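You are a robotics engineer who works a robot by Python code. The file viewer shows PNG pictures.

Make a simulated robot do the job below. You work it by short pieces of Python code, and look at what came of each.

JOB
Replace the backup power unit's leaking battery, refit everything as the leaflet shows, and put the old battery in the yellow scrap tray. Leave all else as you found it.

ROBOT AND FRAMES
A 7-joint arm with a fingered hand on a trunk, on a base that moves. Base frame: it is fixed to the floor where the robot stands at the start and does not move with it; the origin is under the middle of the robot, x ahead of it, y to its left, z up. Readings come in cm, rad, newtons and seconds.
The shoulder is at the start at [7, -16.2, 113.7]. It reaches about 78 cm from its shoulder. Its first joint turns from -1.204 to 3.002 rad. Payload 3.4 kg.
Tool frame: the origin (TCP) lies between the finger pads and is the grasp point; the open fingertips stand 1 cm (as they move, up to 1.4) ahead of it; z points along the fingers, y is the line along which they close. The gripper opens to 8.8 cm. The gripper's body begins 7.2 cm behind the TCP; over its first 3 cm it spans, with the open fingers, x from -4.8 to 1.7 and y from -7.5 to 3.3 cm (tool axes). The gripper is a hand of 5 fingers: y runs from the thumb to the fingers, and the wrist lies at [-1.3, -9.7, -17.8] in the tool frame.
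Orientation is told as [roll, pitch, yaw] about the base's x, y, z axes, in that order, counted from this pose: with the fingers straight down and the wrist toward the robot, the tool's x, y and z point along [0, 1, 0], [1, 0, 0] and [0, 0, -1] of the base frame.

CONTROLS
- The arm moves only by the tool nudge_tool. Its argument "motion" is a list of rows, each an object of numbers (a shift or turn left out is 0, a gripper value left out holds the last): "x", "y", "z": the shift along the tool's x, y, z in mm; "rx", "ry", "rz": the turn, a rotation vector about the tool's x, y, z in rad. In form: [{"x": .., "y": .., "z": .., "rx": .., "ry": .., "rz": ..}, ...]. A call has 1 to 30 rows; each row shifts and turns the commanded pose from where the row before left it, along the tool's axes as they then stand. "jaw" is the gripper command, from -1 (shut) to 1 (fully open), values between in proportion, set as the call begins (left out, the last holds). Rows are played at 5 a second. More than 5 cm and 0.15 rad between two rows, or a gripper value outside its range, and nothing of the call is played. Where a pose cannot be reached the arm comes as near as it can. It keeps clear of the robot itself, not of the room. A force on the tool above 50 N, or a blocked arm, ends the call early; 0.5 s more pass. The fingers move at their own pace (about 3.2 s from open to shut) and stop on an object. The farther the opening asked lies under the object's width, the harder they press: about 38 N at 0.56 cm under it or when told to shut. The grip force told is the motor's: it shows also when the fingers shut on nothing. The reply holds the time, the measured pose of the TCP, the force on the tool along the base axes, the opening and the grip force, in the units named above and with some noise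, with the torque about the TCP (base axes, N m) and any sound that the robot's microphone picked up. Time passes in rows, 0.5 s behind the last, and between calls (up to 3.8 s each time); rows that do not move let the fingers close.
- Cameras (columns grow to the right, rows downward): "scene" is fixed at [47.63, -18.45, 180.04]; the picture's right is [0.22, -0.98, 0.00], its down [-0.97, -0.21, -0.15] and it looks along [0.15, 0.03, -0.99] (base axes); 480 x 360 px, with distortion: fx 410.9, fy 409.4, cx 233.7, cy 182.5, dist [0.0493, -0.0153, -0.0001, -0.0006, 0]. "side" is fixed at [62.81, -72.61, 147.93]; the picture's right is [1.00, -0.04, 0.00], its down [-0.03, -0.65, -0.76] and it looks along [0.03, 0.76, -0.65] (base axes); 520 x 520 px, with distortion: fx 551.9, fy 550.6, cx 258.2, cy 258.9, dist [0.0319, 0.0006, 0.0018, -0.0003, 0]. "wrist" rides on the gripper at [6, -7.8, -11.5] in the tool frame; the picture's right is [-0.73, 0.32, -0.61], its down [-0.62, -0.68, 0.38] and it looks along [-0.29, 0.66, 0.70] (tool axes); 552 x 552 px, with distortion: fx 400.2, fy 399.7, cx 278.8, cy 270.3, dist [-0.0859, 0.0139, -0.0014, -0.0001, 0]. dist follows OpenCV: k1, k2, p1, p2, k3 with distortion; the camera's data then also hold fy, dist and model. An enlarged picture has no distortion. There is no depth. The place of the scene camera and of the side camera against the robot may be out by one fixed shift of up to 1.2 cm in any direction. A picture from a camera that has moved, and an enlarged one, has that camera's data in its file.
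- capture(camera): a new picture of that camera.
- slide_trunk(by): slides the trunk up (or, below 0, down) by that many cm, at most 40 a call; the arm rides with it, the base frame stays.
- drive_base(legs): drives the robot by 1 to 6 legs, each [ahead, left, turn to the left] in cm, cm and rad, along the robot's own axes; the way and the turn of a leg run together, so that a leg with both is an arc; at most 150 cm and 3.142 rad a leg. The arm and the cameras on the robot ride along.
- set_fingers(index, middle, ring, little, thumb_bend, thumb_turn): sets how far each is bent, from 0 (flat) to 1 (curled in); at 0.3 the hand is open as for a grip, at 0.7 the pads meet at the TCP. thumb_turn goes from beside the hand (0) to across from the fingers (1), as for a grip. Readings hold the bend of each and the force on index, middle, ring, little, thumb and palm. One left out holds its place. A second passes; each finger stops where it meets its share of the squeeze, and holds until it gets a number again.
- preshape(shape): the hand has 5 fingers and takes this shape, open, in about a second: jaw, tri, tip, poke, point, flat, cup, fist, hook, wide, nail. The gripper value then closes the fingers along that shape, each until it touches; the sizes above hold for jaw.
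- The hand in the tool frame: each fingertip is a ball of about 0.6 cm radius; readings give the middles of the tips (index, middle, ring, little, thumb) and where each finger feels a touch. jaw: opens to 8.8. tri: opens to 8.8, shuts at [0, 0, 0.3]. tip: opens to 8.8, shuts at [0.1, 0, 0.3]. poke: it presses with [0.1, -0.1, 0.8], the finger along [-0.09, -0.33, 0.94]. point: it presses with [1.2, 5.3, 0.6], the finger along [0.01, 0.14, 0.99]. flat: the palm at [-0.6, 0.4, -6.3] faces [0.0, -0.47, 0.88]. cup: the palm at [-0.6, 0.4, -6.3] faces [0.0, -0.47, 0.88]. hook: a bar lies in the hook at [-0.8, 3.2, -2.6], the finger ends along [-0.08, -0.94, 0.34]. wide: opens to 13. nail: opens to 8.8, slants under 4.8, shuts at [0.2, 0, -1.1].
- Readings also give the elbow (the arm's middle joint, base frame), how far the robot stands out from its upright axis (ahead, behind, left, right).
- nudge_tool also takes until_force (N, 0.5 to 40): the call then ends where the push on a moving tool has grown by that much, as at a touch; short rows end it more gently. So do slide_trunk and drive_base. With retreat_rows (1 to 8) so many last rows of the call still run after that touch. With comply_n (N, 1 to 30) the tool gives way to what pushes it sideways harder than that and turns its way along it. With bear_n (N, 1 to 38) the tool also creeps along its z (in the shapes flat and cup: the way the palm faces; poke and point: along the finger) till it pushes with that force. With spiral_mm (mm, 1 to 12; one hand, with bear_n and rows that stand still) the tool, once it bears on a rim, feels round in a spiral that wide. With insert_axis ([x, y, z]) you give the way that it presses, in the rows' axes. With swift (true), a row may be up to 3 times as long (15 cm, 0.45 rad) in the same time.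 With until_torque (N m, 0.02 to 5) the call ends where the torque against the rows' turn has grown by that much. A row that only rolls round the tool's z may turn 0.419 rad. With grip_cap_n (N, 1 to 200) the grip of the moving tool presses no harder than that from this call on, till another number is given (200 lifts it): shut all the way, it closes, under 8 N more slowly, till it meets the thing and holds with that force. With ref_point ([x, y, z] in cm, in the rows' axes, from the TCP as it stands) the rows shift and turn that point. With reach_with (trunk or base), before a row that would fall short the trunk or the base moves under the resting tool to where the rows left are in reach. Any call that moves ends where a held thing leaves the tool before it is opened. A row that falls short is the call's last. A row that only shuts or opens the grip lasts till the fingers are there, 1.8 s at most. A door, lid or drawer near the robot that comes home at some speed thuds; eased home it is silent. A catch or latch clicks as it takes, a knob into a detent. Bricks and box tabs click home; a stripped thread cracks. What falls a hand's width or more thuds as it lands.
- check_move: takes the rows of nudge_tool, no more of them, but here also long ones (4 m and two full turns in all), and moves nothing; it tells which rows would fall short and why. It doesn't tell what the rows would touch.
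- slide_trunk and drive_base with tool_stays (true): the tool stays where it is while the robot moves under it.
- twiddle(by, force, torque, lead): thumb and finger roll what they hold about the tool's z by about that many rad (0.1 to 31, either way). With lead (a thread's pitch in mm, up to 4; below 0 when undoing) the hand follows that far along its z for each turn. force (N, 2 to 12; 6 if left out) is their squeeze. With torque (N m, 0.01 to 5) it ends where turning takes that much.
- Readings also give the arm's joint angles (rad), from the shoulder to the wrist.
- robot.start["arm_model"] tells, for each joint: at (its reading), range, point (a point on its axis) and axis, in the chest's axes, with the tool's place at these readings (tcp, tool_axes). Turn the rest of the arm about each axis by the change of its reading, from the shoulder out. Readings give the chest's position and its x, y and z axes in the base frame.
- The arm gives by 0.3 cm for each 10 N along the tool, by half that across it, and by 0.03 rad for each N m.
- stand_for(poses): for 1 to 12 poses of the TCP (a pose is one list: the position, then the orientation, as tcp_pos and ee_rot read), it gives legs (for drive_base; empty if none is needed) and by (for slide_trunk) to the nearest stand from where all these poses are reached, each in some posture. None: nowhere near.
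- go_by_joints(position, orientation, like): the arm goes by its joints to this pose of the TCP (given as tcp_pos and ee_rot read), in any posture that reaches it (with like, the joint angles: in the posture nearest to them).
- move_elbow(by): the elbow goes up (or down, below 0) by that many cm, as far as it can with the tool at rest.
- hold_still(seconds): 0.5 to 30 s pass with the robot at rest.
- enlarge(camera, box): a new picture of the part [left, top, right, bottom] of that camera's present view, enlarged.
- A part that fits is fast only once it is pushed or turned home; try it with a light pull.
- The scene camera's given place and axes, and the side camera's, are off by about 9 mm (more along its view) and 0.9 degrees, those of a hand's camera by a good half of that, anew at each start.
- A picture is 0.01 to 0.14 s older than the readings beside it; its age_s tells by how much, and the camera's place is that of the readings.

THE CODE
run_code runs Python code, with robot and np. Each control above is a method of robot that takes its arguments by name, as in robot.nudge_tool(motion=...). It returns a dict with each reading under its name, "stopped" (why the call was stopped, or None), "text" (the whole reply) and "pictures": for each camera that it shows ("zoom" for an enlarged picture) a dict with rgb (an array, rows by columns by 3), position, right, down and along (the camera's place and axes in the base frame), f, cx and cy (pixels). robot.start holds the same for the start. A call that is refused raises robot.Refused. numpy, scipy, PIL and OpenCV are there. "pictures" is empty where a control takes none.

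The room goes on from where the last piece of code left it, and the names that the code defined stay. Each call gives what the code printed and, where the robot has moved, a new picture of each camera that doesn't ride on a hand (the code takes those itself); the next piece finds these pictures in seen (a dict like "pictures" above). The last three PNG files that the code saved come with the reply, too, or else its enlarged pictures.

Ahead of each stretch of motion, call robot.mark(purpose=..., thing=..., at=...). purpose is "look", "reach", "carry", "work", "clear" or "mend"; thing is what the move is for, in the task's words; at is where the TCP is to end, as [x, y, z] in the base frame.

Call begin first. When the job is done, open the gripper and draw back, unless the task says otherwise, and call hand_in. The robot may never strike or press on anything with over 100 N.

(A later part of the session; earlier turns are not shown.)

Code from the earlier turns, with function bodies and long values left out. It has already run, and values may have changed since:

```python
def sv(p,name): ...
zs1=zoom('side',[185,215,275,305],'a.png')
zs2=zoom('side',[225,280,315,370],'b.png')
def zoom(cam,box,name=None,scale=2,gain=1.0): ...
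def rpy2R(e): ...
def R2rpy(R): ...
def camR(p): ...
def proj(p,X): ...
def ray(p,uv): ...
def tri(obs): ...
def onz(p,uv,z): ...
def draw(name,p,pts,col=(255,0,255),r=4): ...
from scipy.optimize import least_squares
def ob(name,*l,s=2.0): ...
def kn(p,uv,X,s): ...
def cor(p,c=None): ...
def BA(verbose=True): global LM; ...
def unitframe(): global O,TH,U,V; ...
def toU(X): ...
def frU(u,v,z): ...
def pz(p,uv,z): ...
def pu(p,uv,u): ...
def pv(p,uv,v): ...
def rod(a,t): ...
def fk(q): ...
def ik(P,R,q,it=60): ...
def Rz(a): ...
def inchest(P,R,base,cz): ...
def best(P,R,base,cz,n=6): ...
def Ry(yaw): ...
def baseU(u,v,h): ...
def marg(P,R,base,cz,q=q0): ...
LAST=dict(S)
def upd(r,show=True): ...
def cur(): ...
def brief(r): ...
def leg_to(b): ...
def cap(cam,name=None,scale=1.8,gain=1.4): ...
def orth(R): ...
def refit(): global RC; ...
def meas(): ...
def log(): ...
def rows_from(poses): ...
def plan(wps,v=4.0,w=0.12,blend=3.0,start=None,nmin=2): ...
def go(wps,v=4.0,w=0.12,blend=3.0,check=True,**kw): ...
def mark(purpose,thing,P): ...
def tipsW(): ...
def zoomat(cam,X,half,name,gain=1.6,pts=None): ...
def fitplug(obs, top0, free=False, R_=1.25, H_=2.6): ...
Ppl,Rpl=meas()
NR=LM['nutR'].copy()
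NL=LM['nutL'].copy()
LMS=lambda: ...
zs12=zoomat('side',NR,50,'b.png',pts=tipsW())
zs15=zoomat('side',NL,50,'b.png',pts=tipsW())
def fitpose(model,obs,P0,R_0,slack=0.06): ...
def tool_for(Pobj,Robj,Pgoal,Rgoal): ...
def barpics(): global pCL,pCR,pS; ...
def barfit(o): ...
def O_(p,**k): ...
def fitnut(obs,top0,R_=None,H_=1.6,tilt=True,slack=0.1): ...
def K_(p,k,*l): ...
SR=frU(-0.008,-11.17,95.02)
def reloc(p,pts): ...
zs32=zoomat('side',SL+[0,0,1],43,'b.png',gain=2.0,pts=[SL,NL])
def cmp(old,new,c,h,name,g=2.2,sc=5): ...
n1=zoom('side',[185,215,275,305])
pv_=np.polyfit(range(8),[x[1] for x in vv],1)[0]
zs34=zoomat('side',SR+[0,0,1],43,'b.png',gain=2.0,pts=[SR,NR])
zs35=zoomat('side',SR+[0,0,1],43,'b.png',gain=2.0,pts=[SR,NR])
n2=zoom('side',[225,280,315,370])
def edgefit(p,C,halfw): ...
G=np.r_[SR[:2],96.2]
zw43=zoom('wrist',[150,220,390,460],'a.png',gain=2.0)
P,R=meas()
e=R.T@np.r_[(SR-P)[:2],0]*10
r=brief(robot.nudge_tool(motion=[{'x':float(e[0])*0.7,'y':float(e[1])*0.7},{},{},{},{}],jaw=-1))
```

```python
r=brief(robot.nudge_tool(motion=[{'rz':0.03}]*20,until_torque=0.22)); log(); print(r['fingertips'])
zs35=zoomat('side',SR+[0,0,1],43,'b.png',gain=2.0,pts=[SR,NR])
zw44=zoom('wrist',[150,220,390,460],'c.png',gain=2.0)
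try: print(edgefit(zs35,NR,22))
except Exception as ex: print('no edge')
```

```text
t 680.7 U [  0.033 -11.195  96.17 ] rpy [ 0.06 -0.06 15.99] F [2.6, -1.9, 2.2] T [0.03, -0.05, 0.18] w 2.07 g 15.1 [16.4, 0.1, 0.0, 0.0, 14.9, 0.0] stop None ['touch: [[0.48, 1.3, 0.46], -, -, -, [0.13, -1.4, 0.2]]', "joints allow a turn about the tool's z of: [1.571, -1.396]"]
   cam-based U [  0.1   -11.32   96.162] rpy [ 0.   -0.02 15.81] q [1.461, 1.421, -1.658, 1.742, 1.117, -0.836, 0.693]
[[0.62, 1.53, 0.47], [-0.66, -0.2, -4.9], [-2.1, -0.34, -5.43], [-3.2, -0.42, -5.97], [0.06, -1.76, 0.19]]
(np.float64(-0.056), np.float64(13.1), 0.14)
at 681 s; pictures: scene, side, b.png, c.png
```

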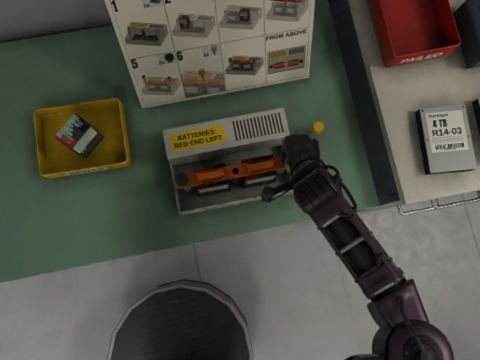

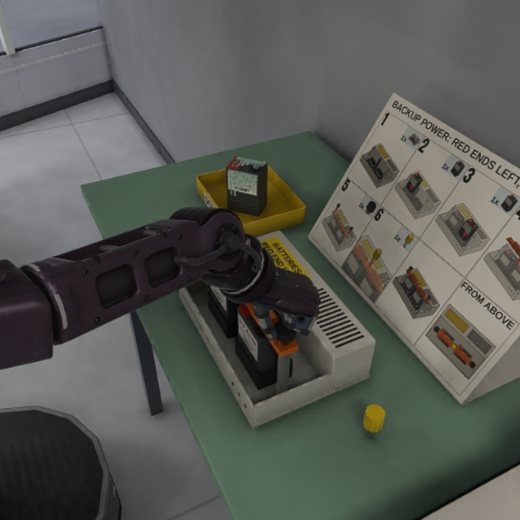

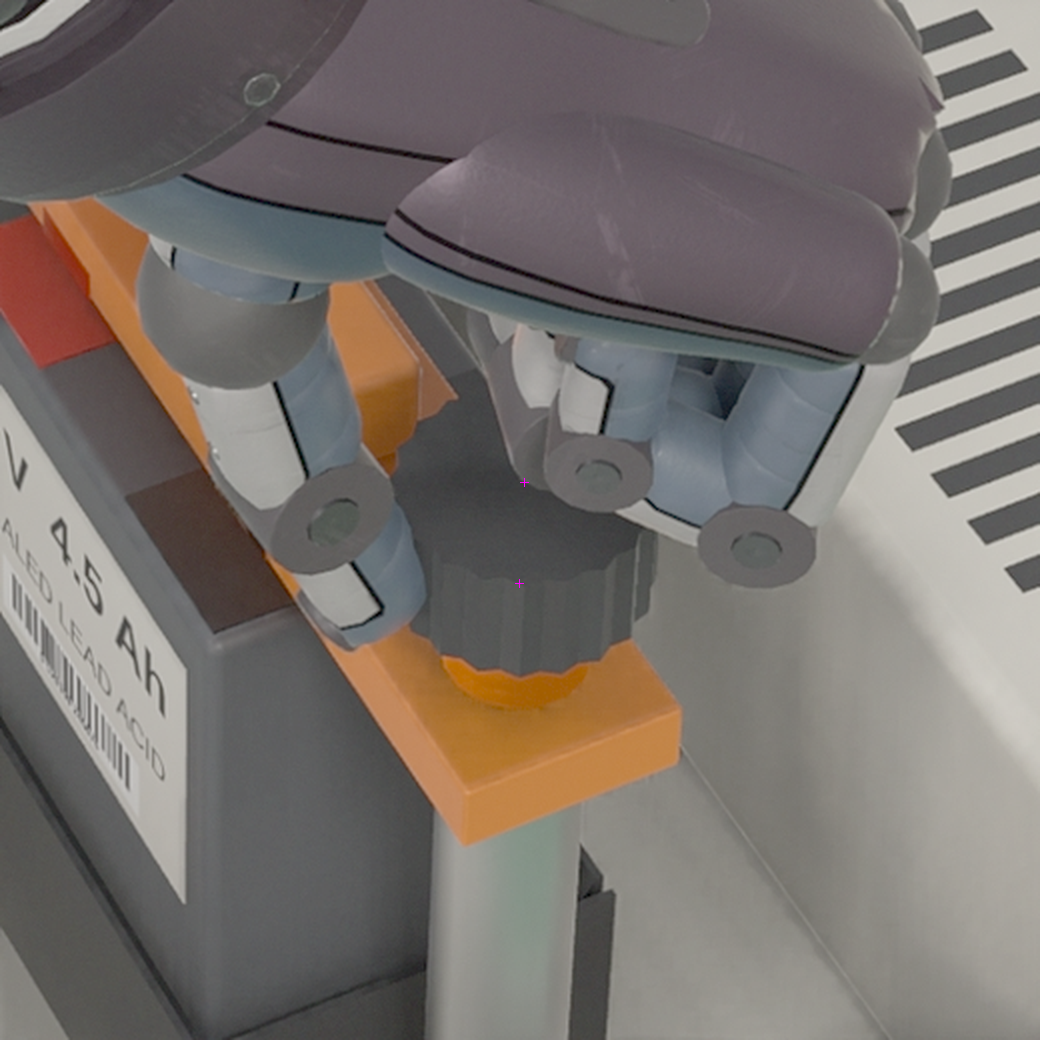

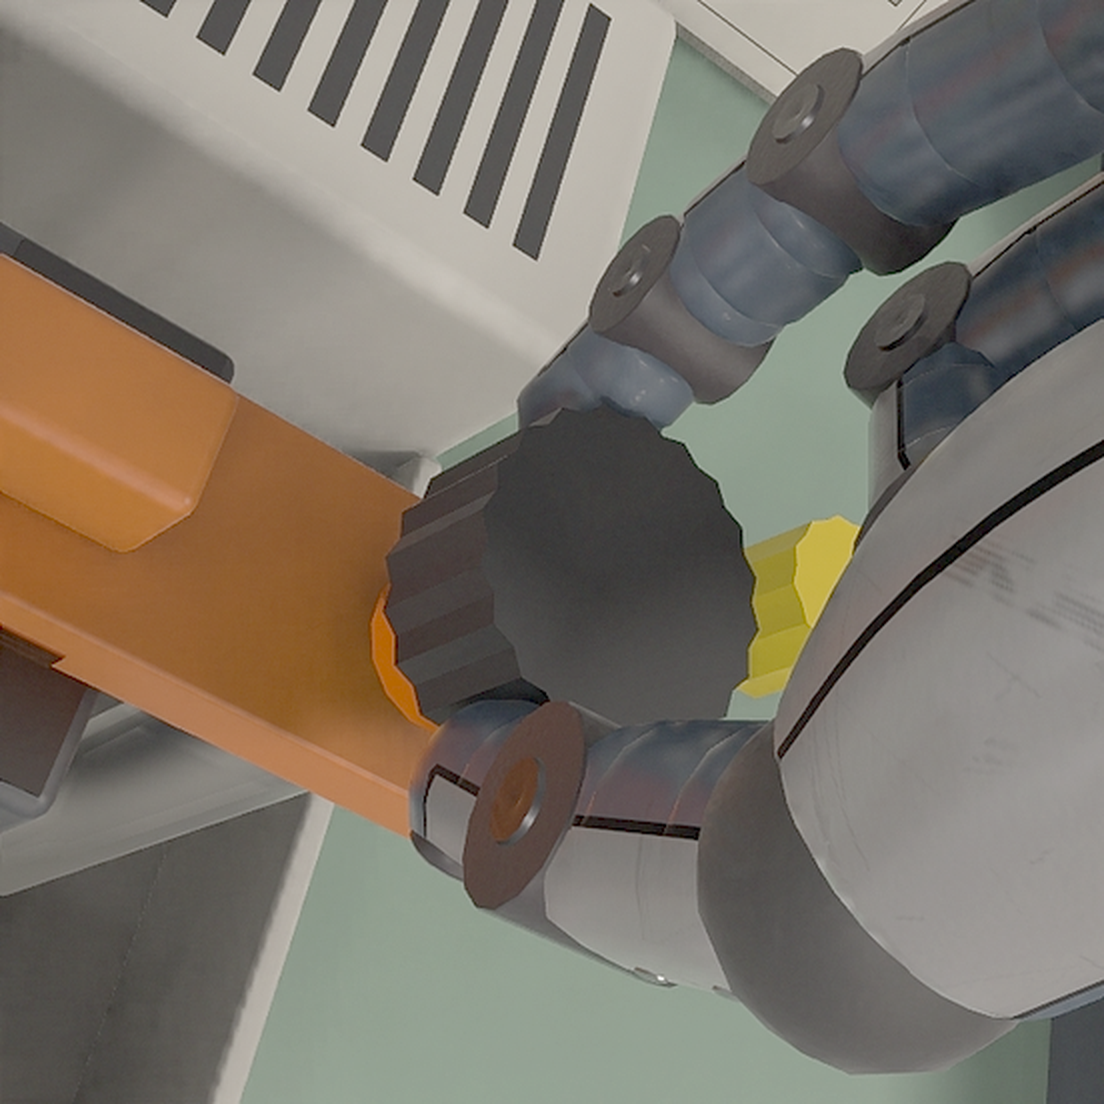

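```python
P,R=meas(); print(toU(P), R)
print(toU(Ppl), TH)
```

```text
[  0.1   -11.32   96.162] [[-0.272  0.962  0.   ]
 [ 0.962  0.272  0.   ]
 [ 0.     0.    -1.   ]]
[  8.155 -21.076  86.146] 0.42127827825380787
at 681 s; pictures: none, as the robot has not moved
```

```python
zpa=zoomat('side',frU(7.75,-21.5,85),43,'a.png',gain=1.5)
zpb=zoomat('scene',frU(7.75,-21.5,85),40,'b.png',gain=1.5)
pw=cap('wrist','c.png')
print(LAST['text'])
```

```text
time: 680.7
tcp_pos: [68.13, -27.25, 96.17]
ee_rot: [0.001, -0.001, 0.279]
force: [2.6, -1.9, 2.2]
wrist_torque: [0.03, -0.05, 0.18]
width: 2.07
grip_force: 15.1
shape: tip
bend: [0.6, 1.0, 1.0, 1.0, 0.6, 1.0]
finger forces: [16.4, 0.1, 0.0, 0.0, 14.9, 0.0]
fingertips: [[0.62, 1.53, 0.47], [-0.66, -0.2, -4.9], [-2.1, -0.34, -5.43], [-3.2, -0.42, -5.97], [0.06, -1.76, 0.19]]
touch: [[0.48, 1.3, 0.46], -, -, -, [0.13, -1.4, 0.2]]
joint angles: [1.461, 1.421, -1.658, 1.742, 1.117, -0.836, 0.693]
elbow: [38.73, -46.89, 119.08]
joints allow a turn about the tool's z of: [1.571, -1.396]
trunk travel left (down, up): [-68.6, 25.4]
robot x, y, heading: [5.73, -11.43, 0.452]
stands out: [53.1, 26.1, 26.1, 52.4]
chest position: [5.74, -11.81, 120.22]
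chest axes: [[0.8985, 0.4389, -0.0004], [-0.4389, 0.8985, 0.0027], [0.0016, -0.0022, 1.0]]
at 681 s; pictures: a.png, b.png, c.png
```

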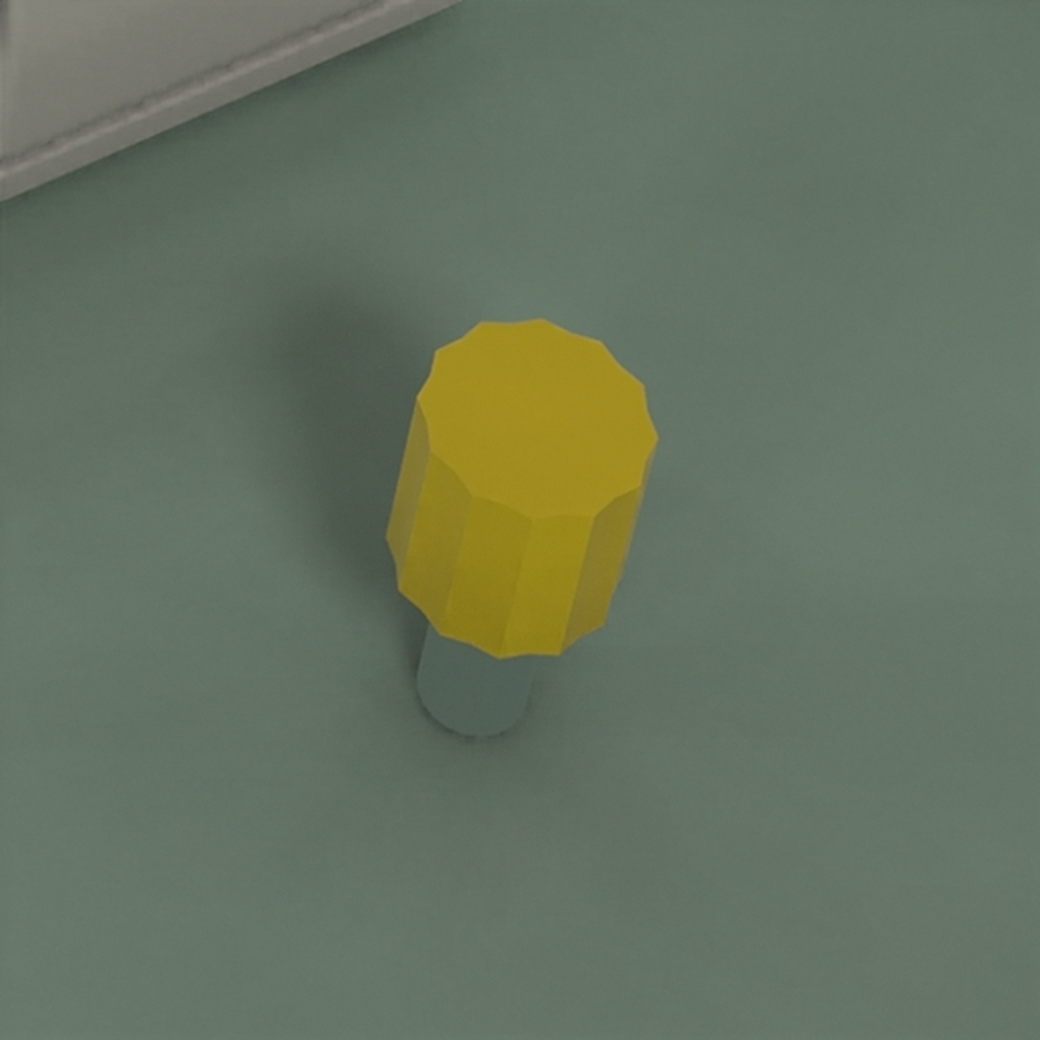

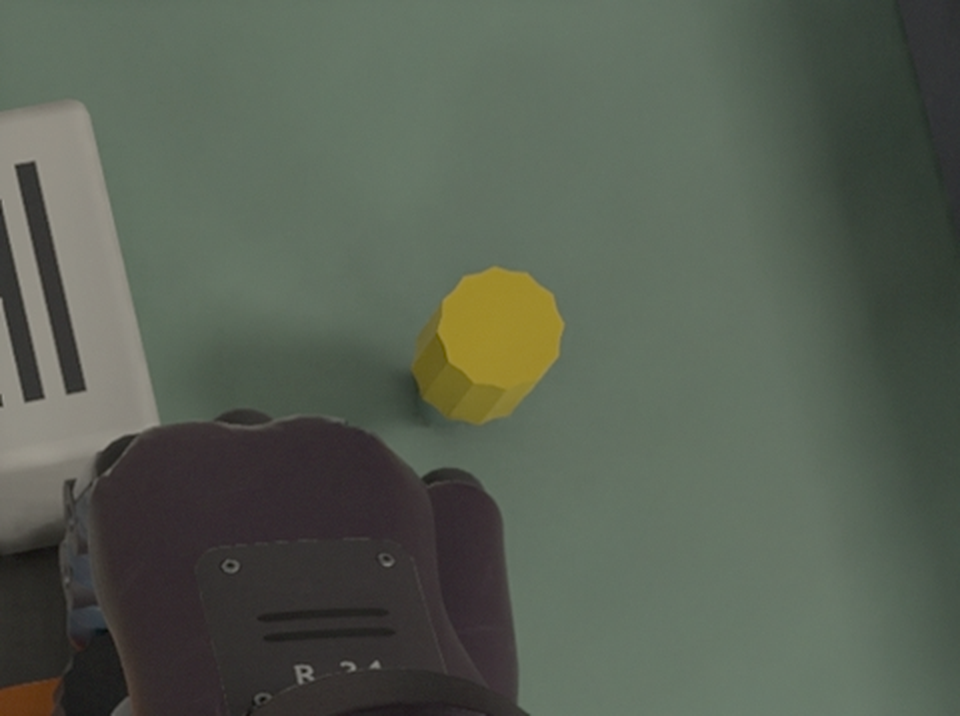

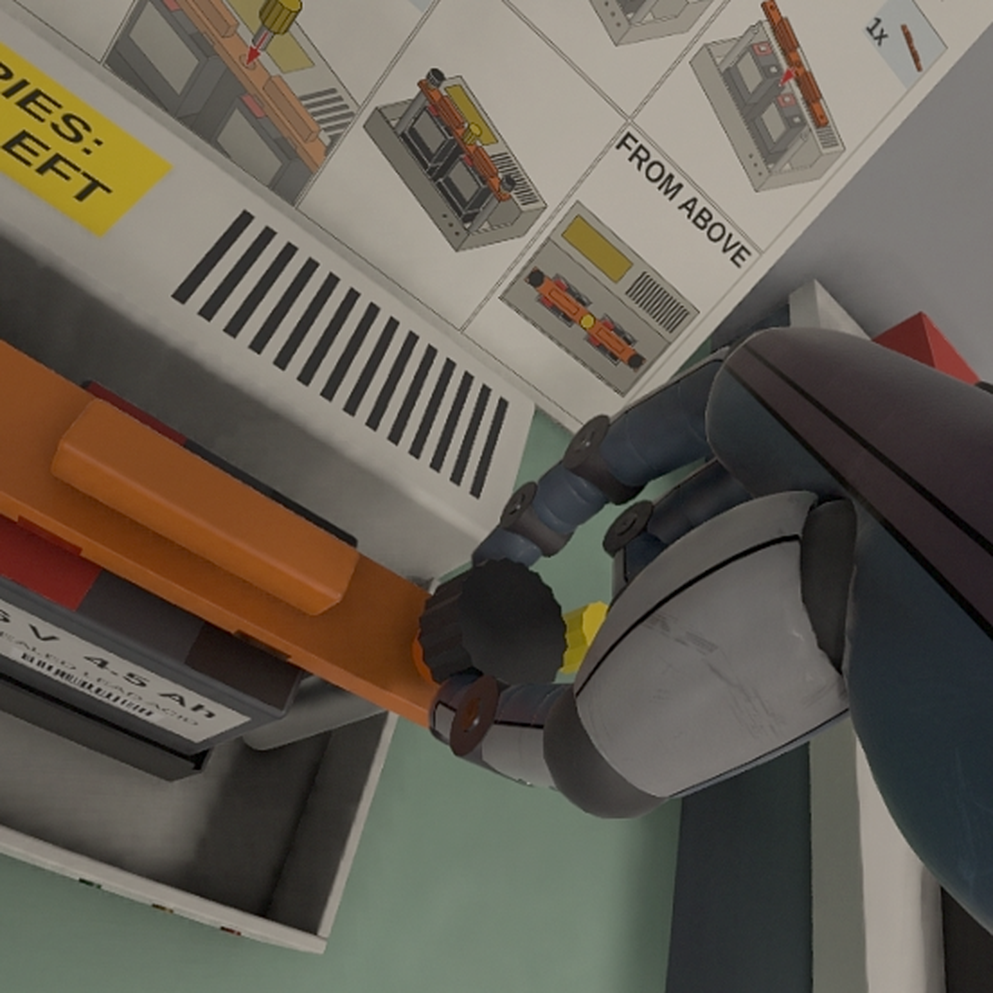

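```python
zr0=zoomat('side',frU(0.1,-11.3,95.5),43,'a.png',gain=2.2)
P,R=meas()
mark('work','right thumb nut',P)
r=brief(robot.nudge_tool(motion=[{'rz':0.04}]*7,until_torque=0.07,grip_cap_n=18)); log()
print(r['fingertips'])
zr1=zoomat('side',frU(0.1,-11.3,95.5),43,'b.png',gain=2.2)
```

```text
t 681.6 U [  0.144 -10.971  96.21 ] rpy [ 0.29 -0.17 15.07] F [1.8, 0.9, 0.3] T [0.01, 0.0, 0.41] w 1.8 g 17.7 [21.0, 0.0, 0.1, 0.1, 18.7, 0.1] stop stopped in row 3: the torque grew by the amount asked; the commanded pose is now the measured one ['touch: [[-0.19, 1.3, 0.46], -, -, -, [0.02, -1.4, 0.18]]', "joints allow a turn about the tool's z of: [1.571, -1.571]", 'stopped in row 3: the torque grew by the amount asked; the commanded pose is now the measured one']
   cam-based U [  0.13  -11.107  96.105] rpy [ 0.3  -0.05 15.04] q [1.456, 1.417, -1.653, 1.749, 1.1, -0.845, 0.724]
[[-0.01, 1.63, 0.43], [-0.66, -0.2, -4.9], [-2.1, -0.34, -5.43], [-3.2, -0.42, -5.97], [-0.12, -1.75, 0.26]]
at 682 s; pictures: scene, side, a.png, b.png
```

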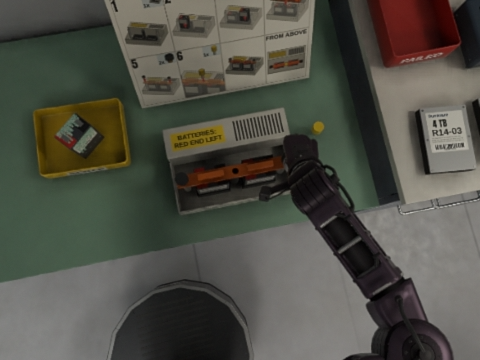

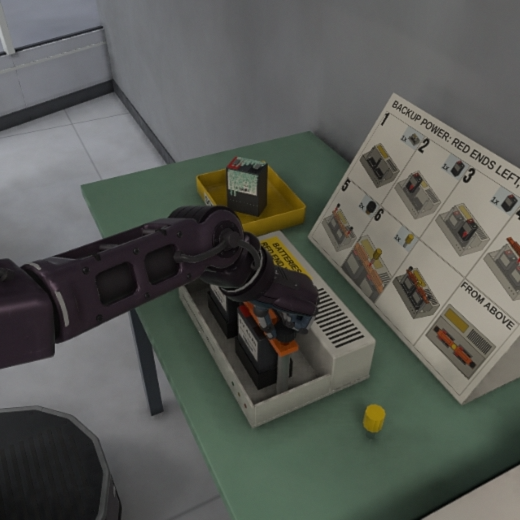

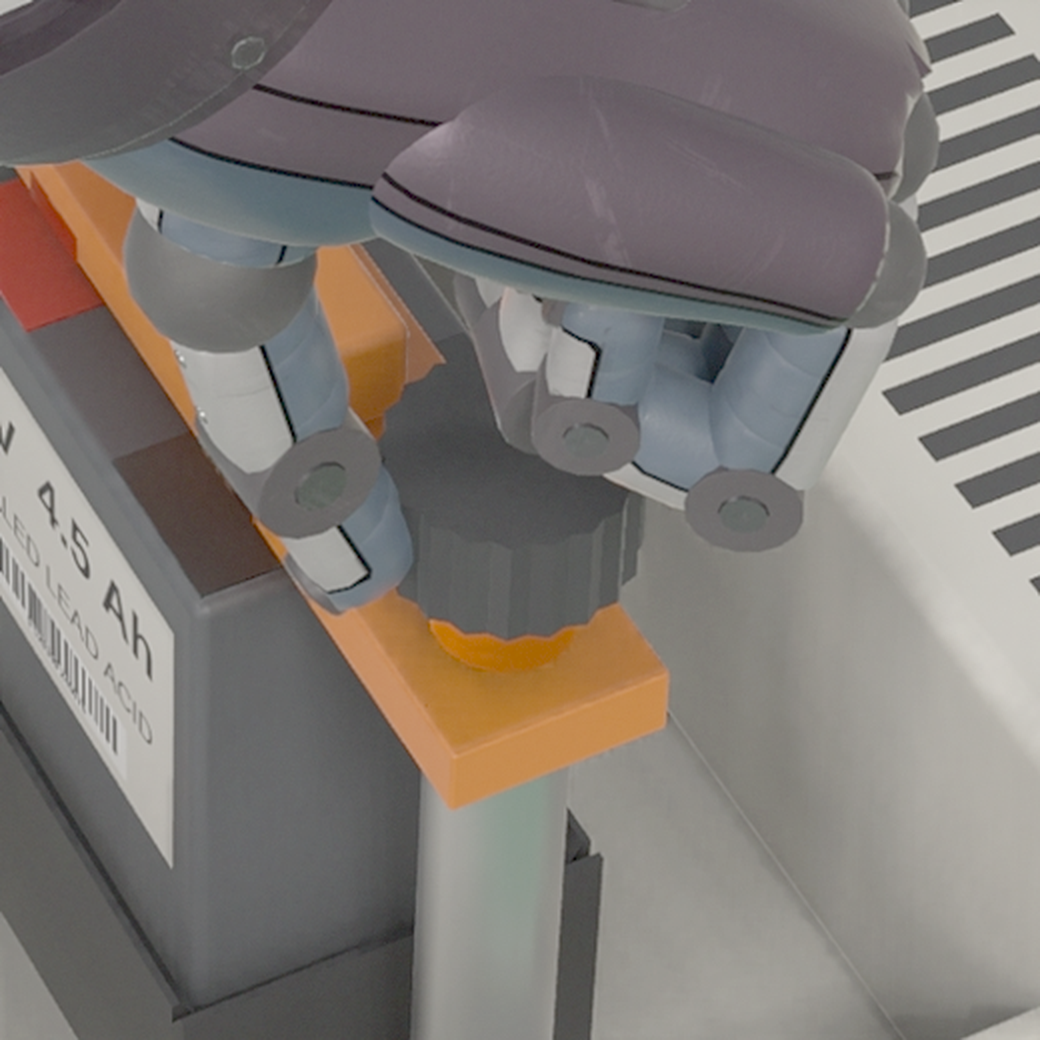

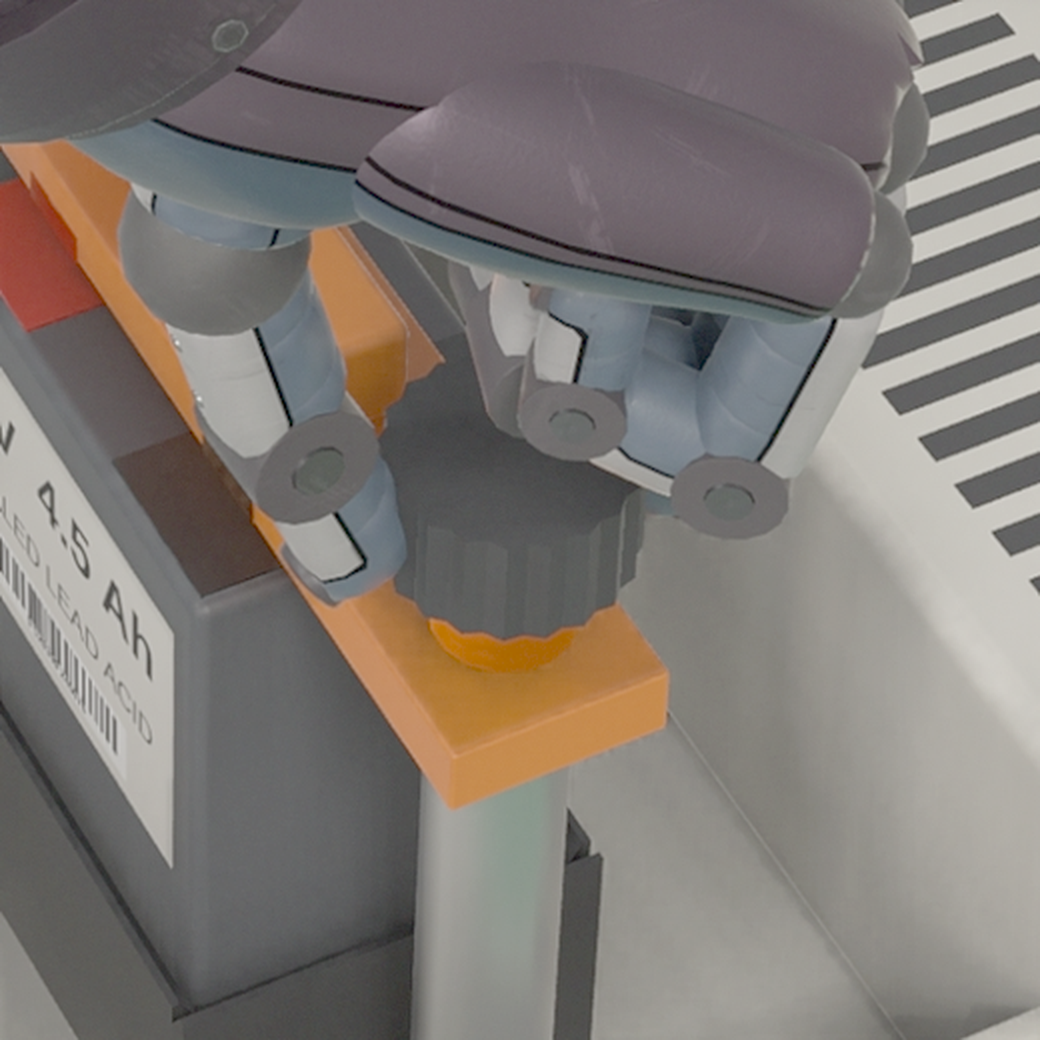

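```python
obs=K_(zpa,0,(481,322),(542,319),(601,341),(644,385),(658,438),(641,487),(594,516),(533,519),(472,496),(430,452),(417,398),(435,351))+K_(zpa,1,(386,538),(398,589),(439,635),(499,658),(560,654),(605,626))+K_(zpb,0,(495,267),(528,273),(554,295),(564,326),(557,357),(533,380),(499,388),(448,361),(438,330),(445,298),(467,274))
top,bot,ax=fitplug(obs,frU(7.75,-21.5,87.15))
print(toU(top),toU(bot),ax)
for uv in [(537,419)]: print(toU(onz(cor(zpa),uv,87.15)))
print(toU(onz(cor(zpb),(500,327),87.15)))
rows=plan([(frU(0.13,-11.1,100),None),(frU(7.75,-21.5,100),TH),(frU(7.75,-21.5,91),TH),(frU(7.75,-21.5,86.0),TH)])
print(len(rows)); print(robot.check_move(motion=rows)['text'])
```

```text
rms 1.3840967266766855 [1.25 2.6  5.   0.   0.   0.  ]
[  7.664 -21.525  87.08 ] [  7.702 -21.481  82.081] [-0.003 -0.011  1.   ]
[  7.617 -21.57   87.15 ]
[  7.671 -21.498  87.15 ]
10
every row is in reach
fingertips at the last pose, as now bent (base frame): [[80.7, -33.0, 85.7], [79.3, -34.3, 91.0], [79.7, -35.7, 91.6], [80.1, -36.6, 92.1], [77.7, -34.4, 85.9]]
at 682 s; pictures: scene, side
```

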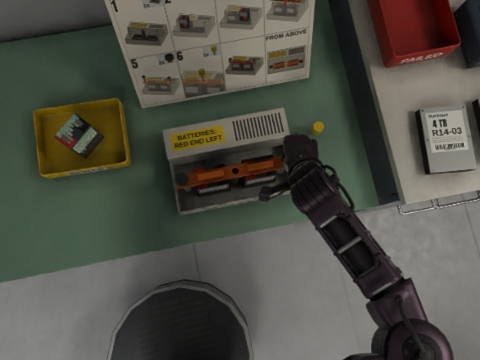

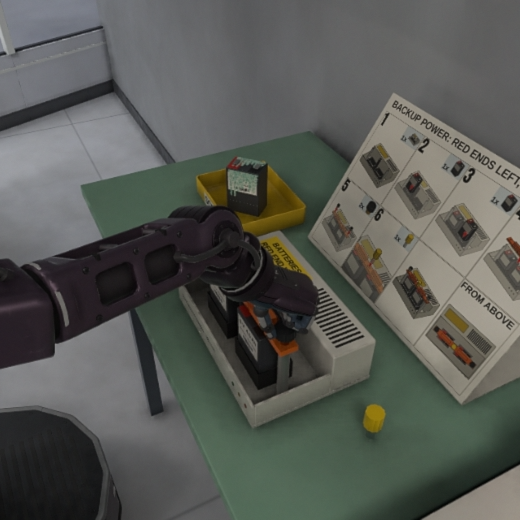

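```python
PLG=top.copy()
P,R=meas()
mark('clear','right thumb nut',P+[0,0,3.5])
r=brief(robot.nudge_tool(motion=[{}],jaw=0.05))
Pg=frU(7.67,-21.51+0.2,86.2)
mark('reach','yellow plug',Pg)
r=go([(P+[0,0,4.0],None),(frU(6.5,-20.5,99.5),TH),(Pg+[0,0,4.6],TH)],v=3.0,blend=2.0)
r=brief(robot.preshape(shape='tri')); print(r['fingertips'])
za=zoomat('side',frU(7.67,-21.5,87),60,'a.png',gain=1.6)
pw=cap('wrist','c.png')
```

```text
t 683.1 U [  0.08  -11.041  96.25 ] rpy [ 0.29 -0.11 14.38] F [-1.1, 0.3, -0.9] T [-0.01, -0.02, 0.03] w 4.65 g 0.1 [0.1, 0.1, 0.0, 0.1, 0.0, 0.0] stop None ['mean force: [0.53, -0.05, 0.14]', "joints allow a turn about the tool's z of: [1.571, -1.571]"]
t 685.8 U [  7.858 -21.364  90.98 ] rpy [-0.17 -0.06 24.06] F [-0.5, 0.1, 1.0] T [-0.02, 0.0, 0.02] w 4.63 g 0.1 [0.0, 0.1, 0.0, 0.1, 0.1, 0.0] stop None ["joints allow a turn about the tool's z of: [0.0, -0.175]"]
   cam-based U [  7.827 -21.437  90.814] rpy [-0.26 -0.04 24.14] q [1.236, 1.059, -1.443, 0.75, 1.833, -0.726, -0.422]
t 686.7 U [  7.842 -21.4    90.99 ] rpy [-0.29 -0.06 24.01] F [0.2, 0.0, 0.3] T [0.02, 0.0, -0.03] w 8.54 g 0.0 [0.0, 0.0, 0.0, 0.0, 0.1, 0.0] stop None []
[[0.72, 4.82, 0.37], [-0.71, 4.47, 0.26], [-2.04, -0.46, -4.64], [-3.13, -0.72, -5.21], [0.0, -4.99, 0.13]]
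at 687 s; pictures: scene, side, a.png, c.png
```

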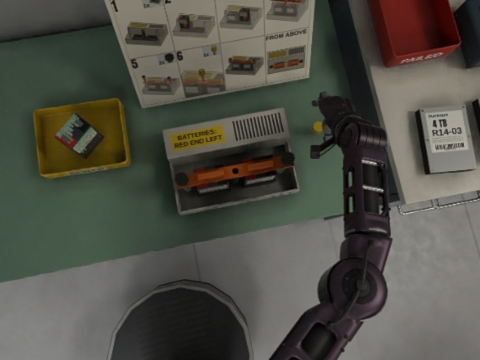

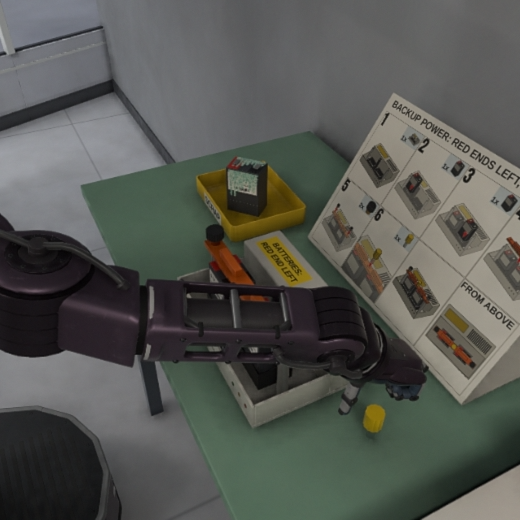

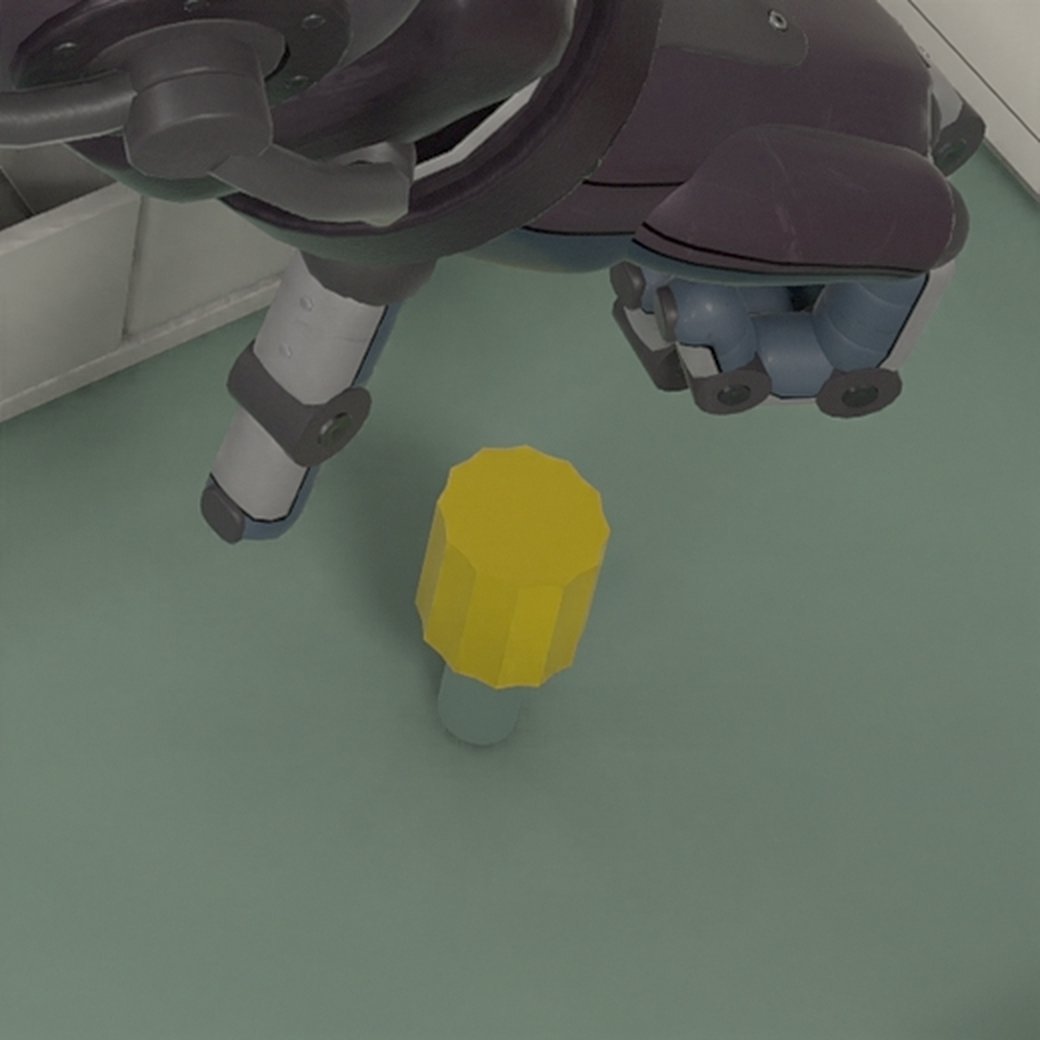

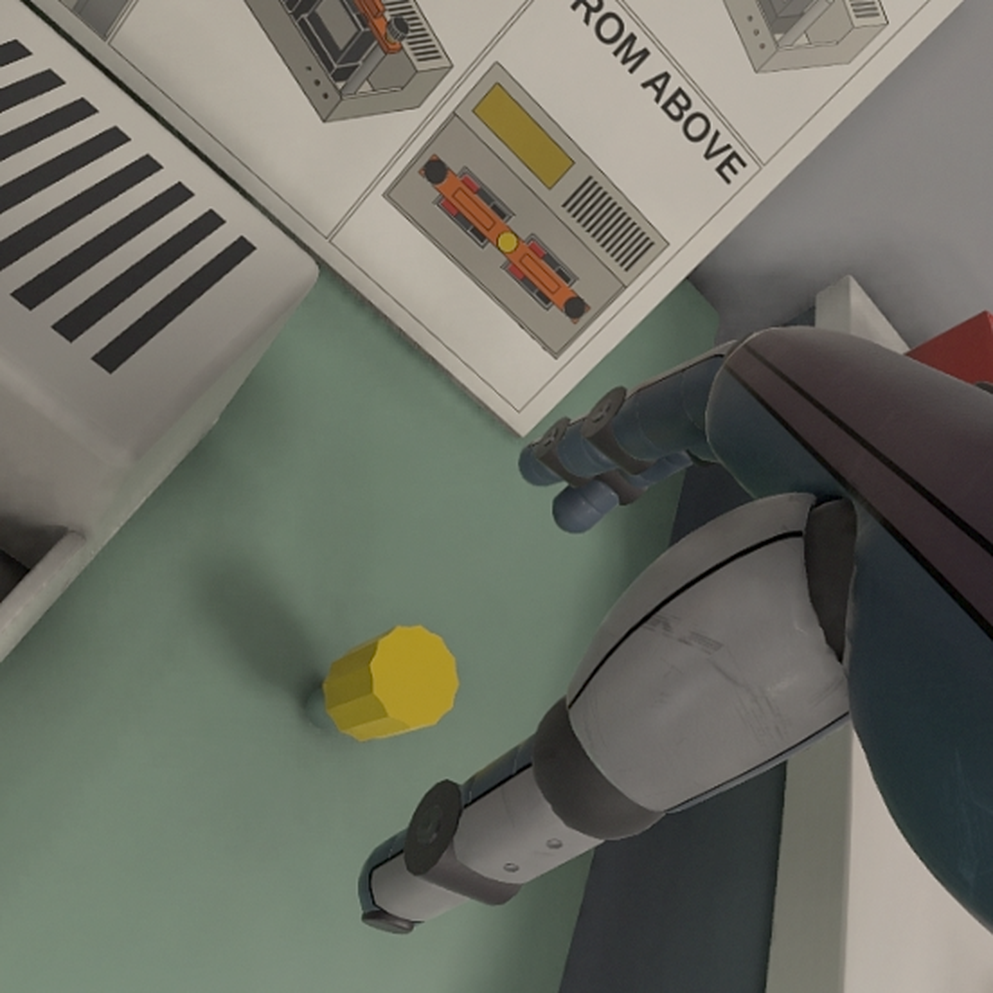

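```python
Xw=onz(cor(pw),(414.5,678),87.08); print(toU(Xw), pw.get('scale'))
P,R=meas(); print('plug in tool',(Xw-P)@R,(PLG-P)@R)
assert np.linalg.norm(Xw-PLG)<0.35
Pg=(Xw+PLG)/2; Pg[2]=86.2
mark('reach','yellow plug',Pg)
r=go([(Pg,TH)],v=1.3,jaw=-0.1,grip_cap_n=7); print(r['fingertips'])
za=zoomat('side',frU(7.67,-21.5,86),50,'a.png',gain=1.6)
zw=zoom('wrist',[150,220,390,460],'c.png',gain=1.5)
```

```text
[  7.591 -21.569  87.08 ] 1.798913043478261
plug in tool [-0.09  -0.218  3.748] [-0.046 -0.145  3.747]
t 688.6 U [  7.564 -21.287  86.28 ] rpy [ 0.46 -0.06 23.95] F [-0.3, -0.3, -0.5] T [0.01, 0.0, -0.01] w 3.97 g 0.0 [0.0, 0.0, 0.1, 0.1, 0.1, 0.0] stop None ["joints allow a turn about the tool's z of: [0.0, 0.0]"]
   cam-based U [  7.591 -21.516  86.17 ] rpy [ 0.37 -0.06 24.04] q [1.11, 0.969, -1.354, 0.583, 1.936, -0.686, -0.593]
[[0.72, 2.54, 0.34], [-0.68, 2.58, 0.25], [-2.04, -0.46, -4.64], [-3.13, -0.72, -5.21], [-0.02, -2.53, 0.31]]
at 689 s; pictures: scene, side, a.png, c.png
```

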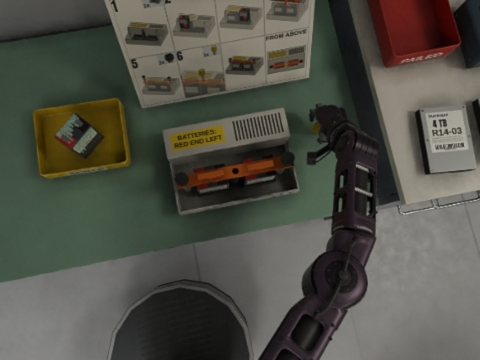

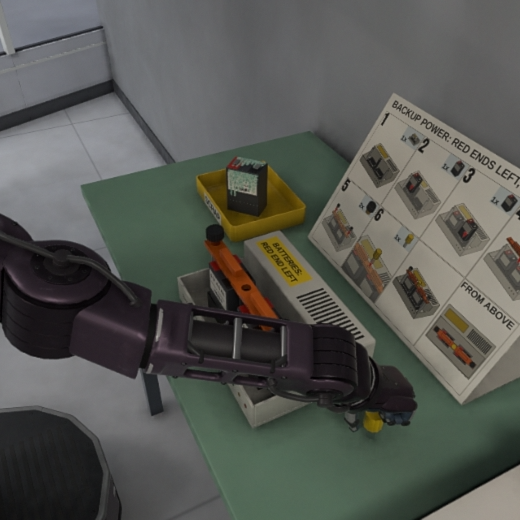

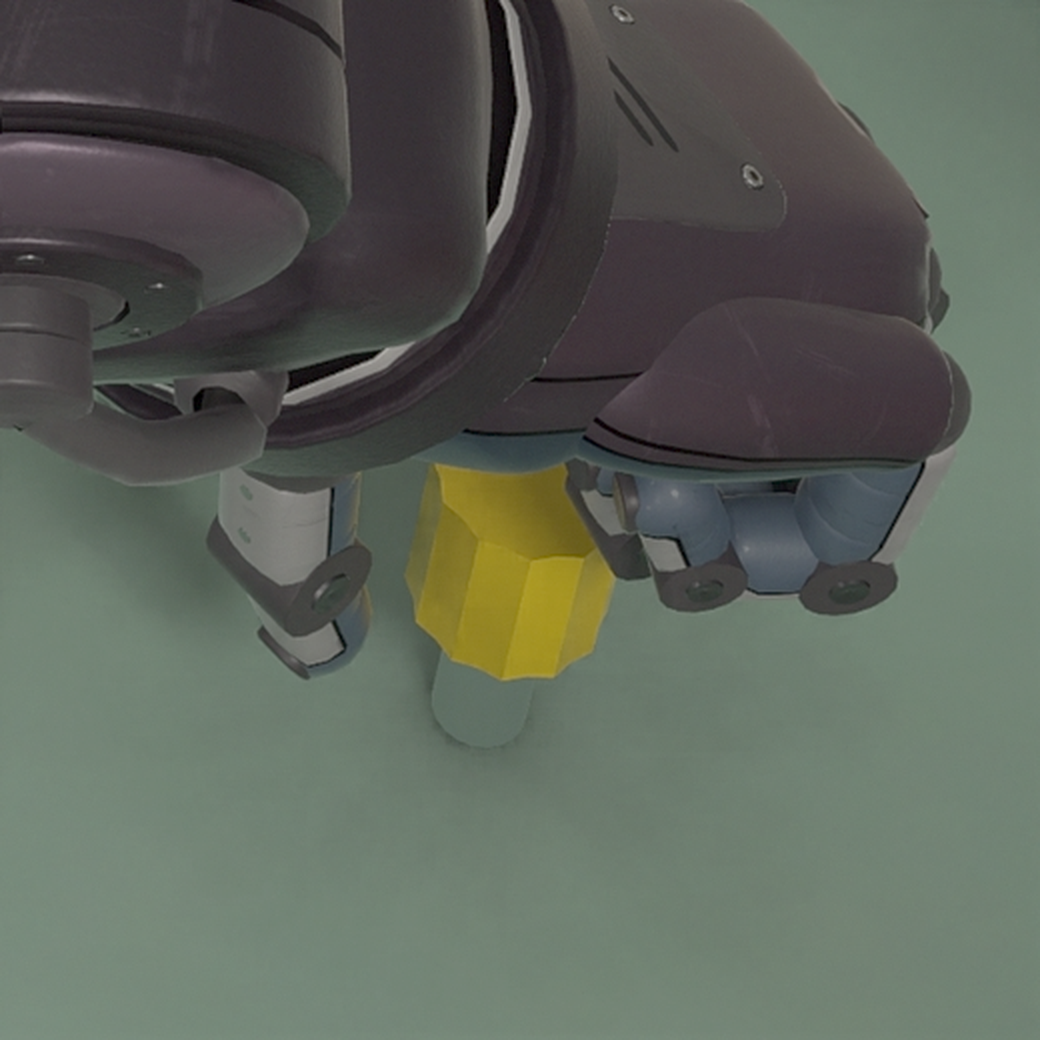

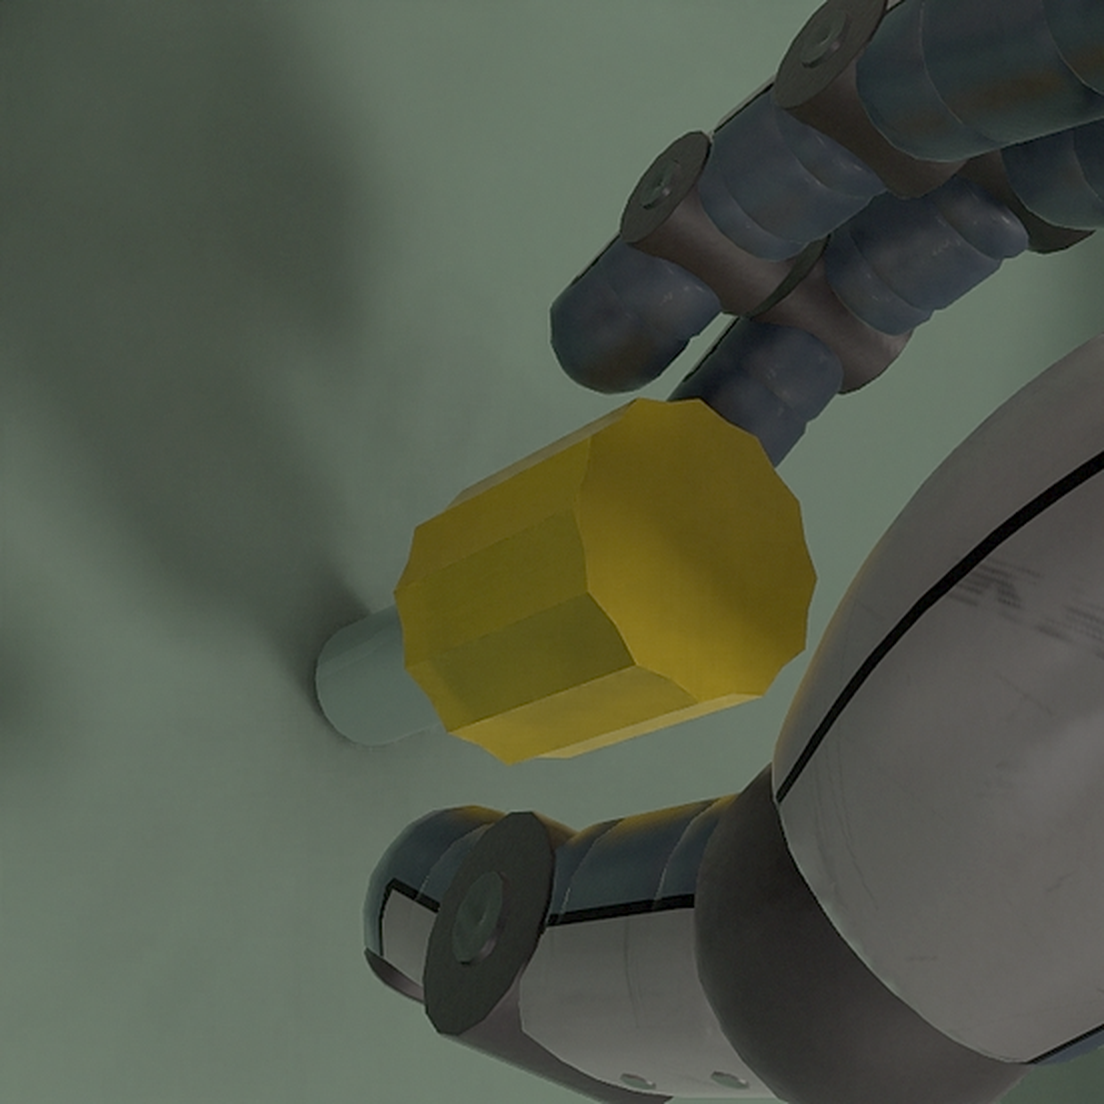

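```python
obs=K_(zw,0,(637,398),(697,400),(757,436),(800,502),(817,578),(806,649),(762,695),(698,704),(637,664),(589,592),(576,506),(592,438))+K_(zw,1,(414,527),(394,593),(405,665),(447,733),(509,766))
top,bot,ax=fitplug(obs,PLG)
P,R=meas(); print(toU(top),toU(bot),ax); print('tool',(top-P)@R,(bot-P)@R)
print(proj(cor(zw),tipsW()))
X=onz(cor(zw),(697,549),87.08); print((X-P)@R)
```

```text
rms 1.3369960106677243 [1.25 2.6  5.   0.   0.   0.  ]
[  7.796 -21.6    87.099] [  7.788 -21.6    82.099] [0.001 0.001 1.   ]
tool [-0.077  0.206 -0.929] [-0.11   0.193  4.071]
[[ 622.307  326.636]
 [ 738.416  411.472]
 [1252.362  649.456]
 [1432.951  759.223]
 [ 479.598  879.569]]
[-0.075  0.163 -0.911]
at 689 s; pictures: none, as the robot has not moved
```

```python
r=brief(robot.nudge_tool(motion=[{'x':-0.6,'y':0.5},{'x':-0.5,'y':0.4},{},{}],jaw=-1,grip_cap_n=7)); log(); print(r['fingertips'])
za=zoomat('side',frU(7.67,-21.5,86),50,'a.png',gain=1.6)
zw=zoom('wrist',[150,220,390,460],'c.png',gain=1.5)
```

```text
t 691.2 U [  7.624 -21.325  86.1  ] rpy [ 0.46 -0.06 23.95] F [0.5, -1.1, 0.3] T [0.0, 0.01, 0.01] w 1.87 g 7.3 [3.6, 3.7, 0.0, 0.0, 6.7, 0.0] stop None ['mean force: [0.04, 0.05, -0.21]', 'touch: [[0.56, 0.93, 0.29], [-0.53, 1.13, 0.3], -, -, [0.05, -1.27, 0.16]]', "joints allow a turn about the tool's z of: [0.0, 0.0]"]
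   cam-based U [  7.686 -21.506  86.031] rpy [ 0.41 -0.1  23.97] q [1.11, 0.958, -1.349, 0.565, 1.941, -0.689, -0.606]
[[0.68, 1.39, 0.2], [-0.67, 1.46, 0.26], [-2.07, -0.56, -5.44], [-3.15, -0.47, -5.82], [0.02, -1.68, 0.15]]
at 691 s; pictures: scene, side, a.png, c.png
```

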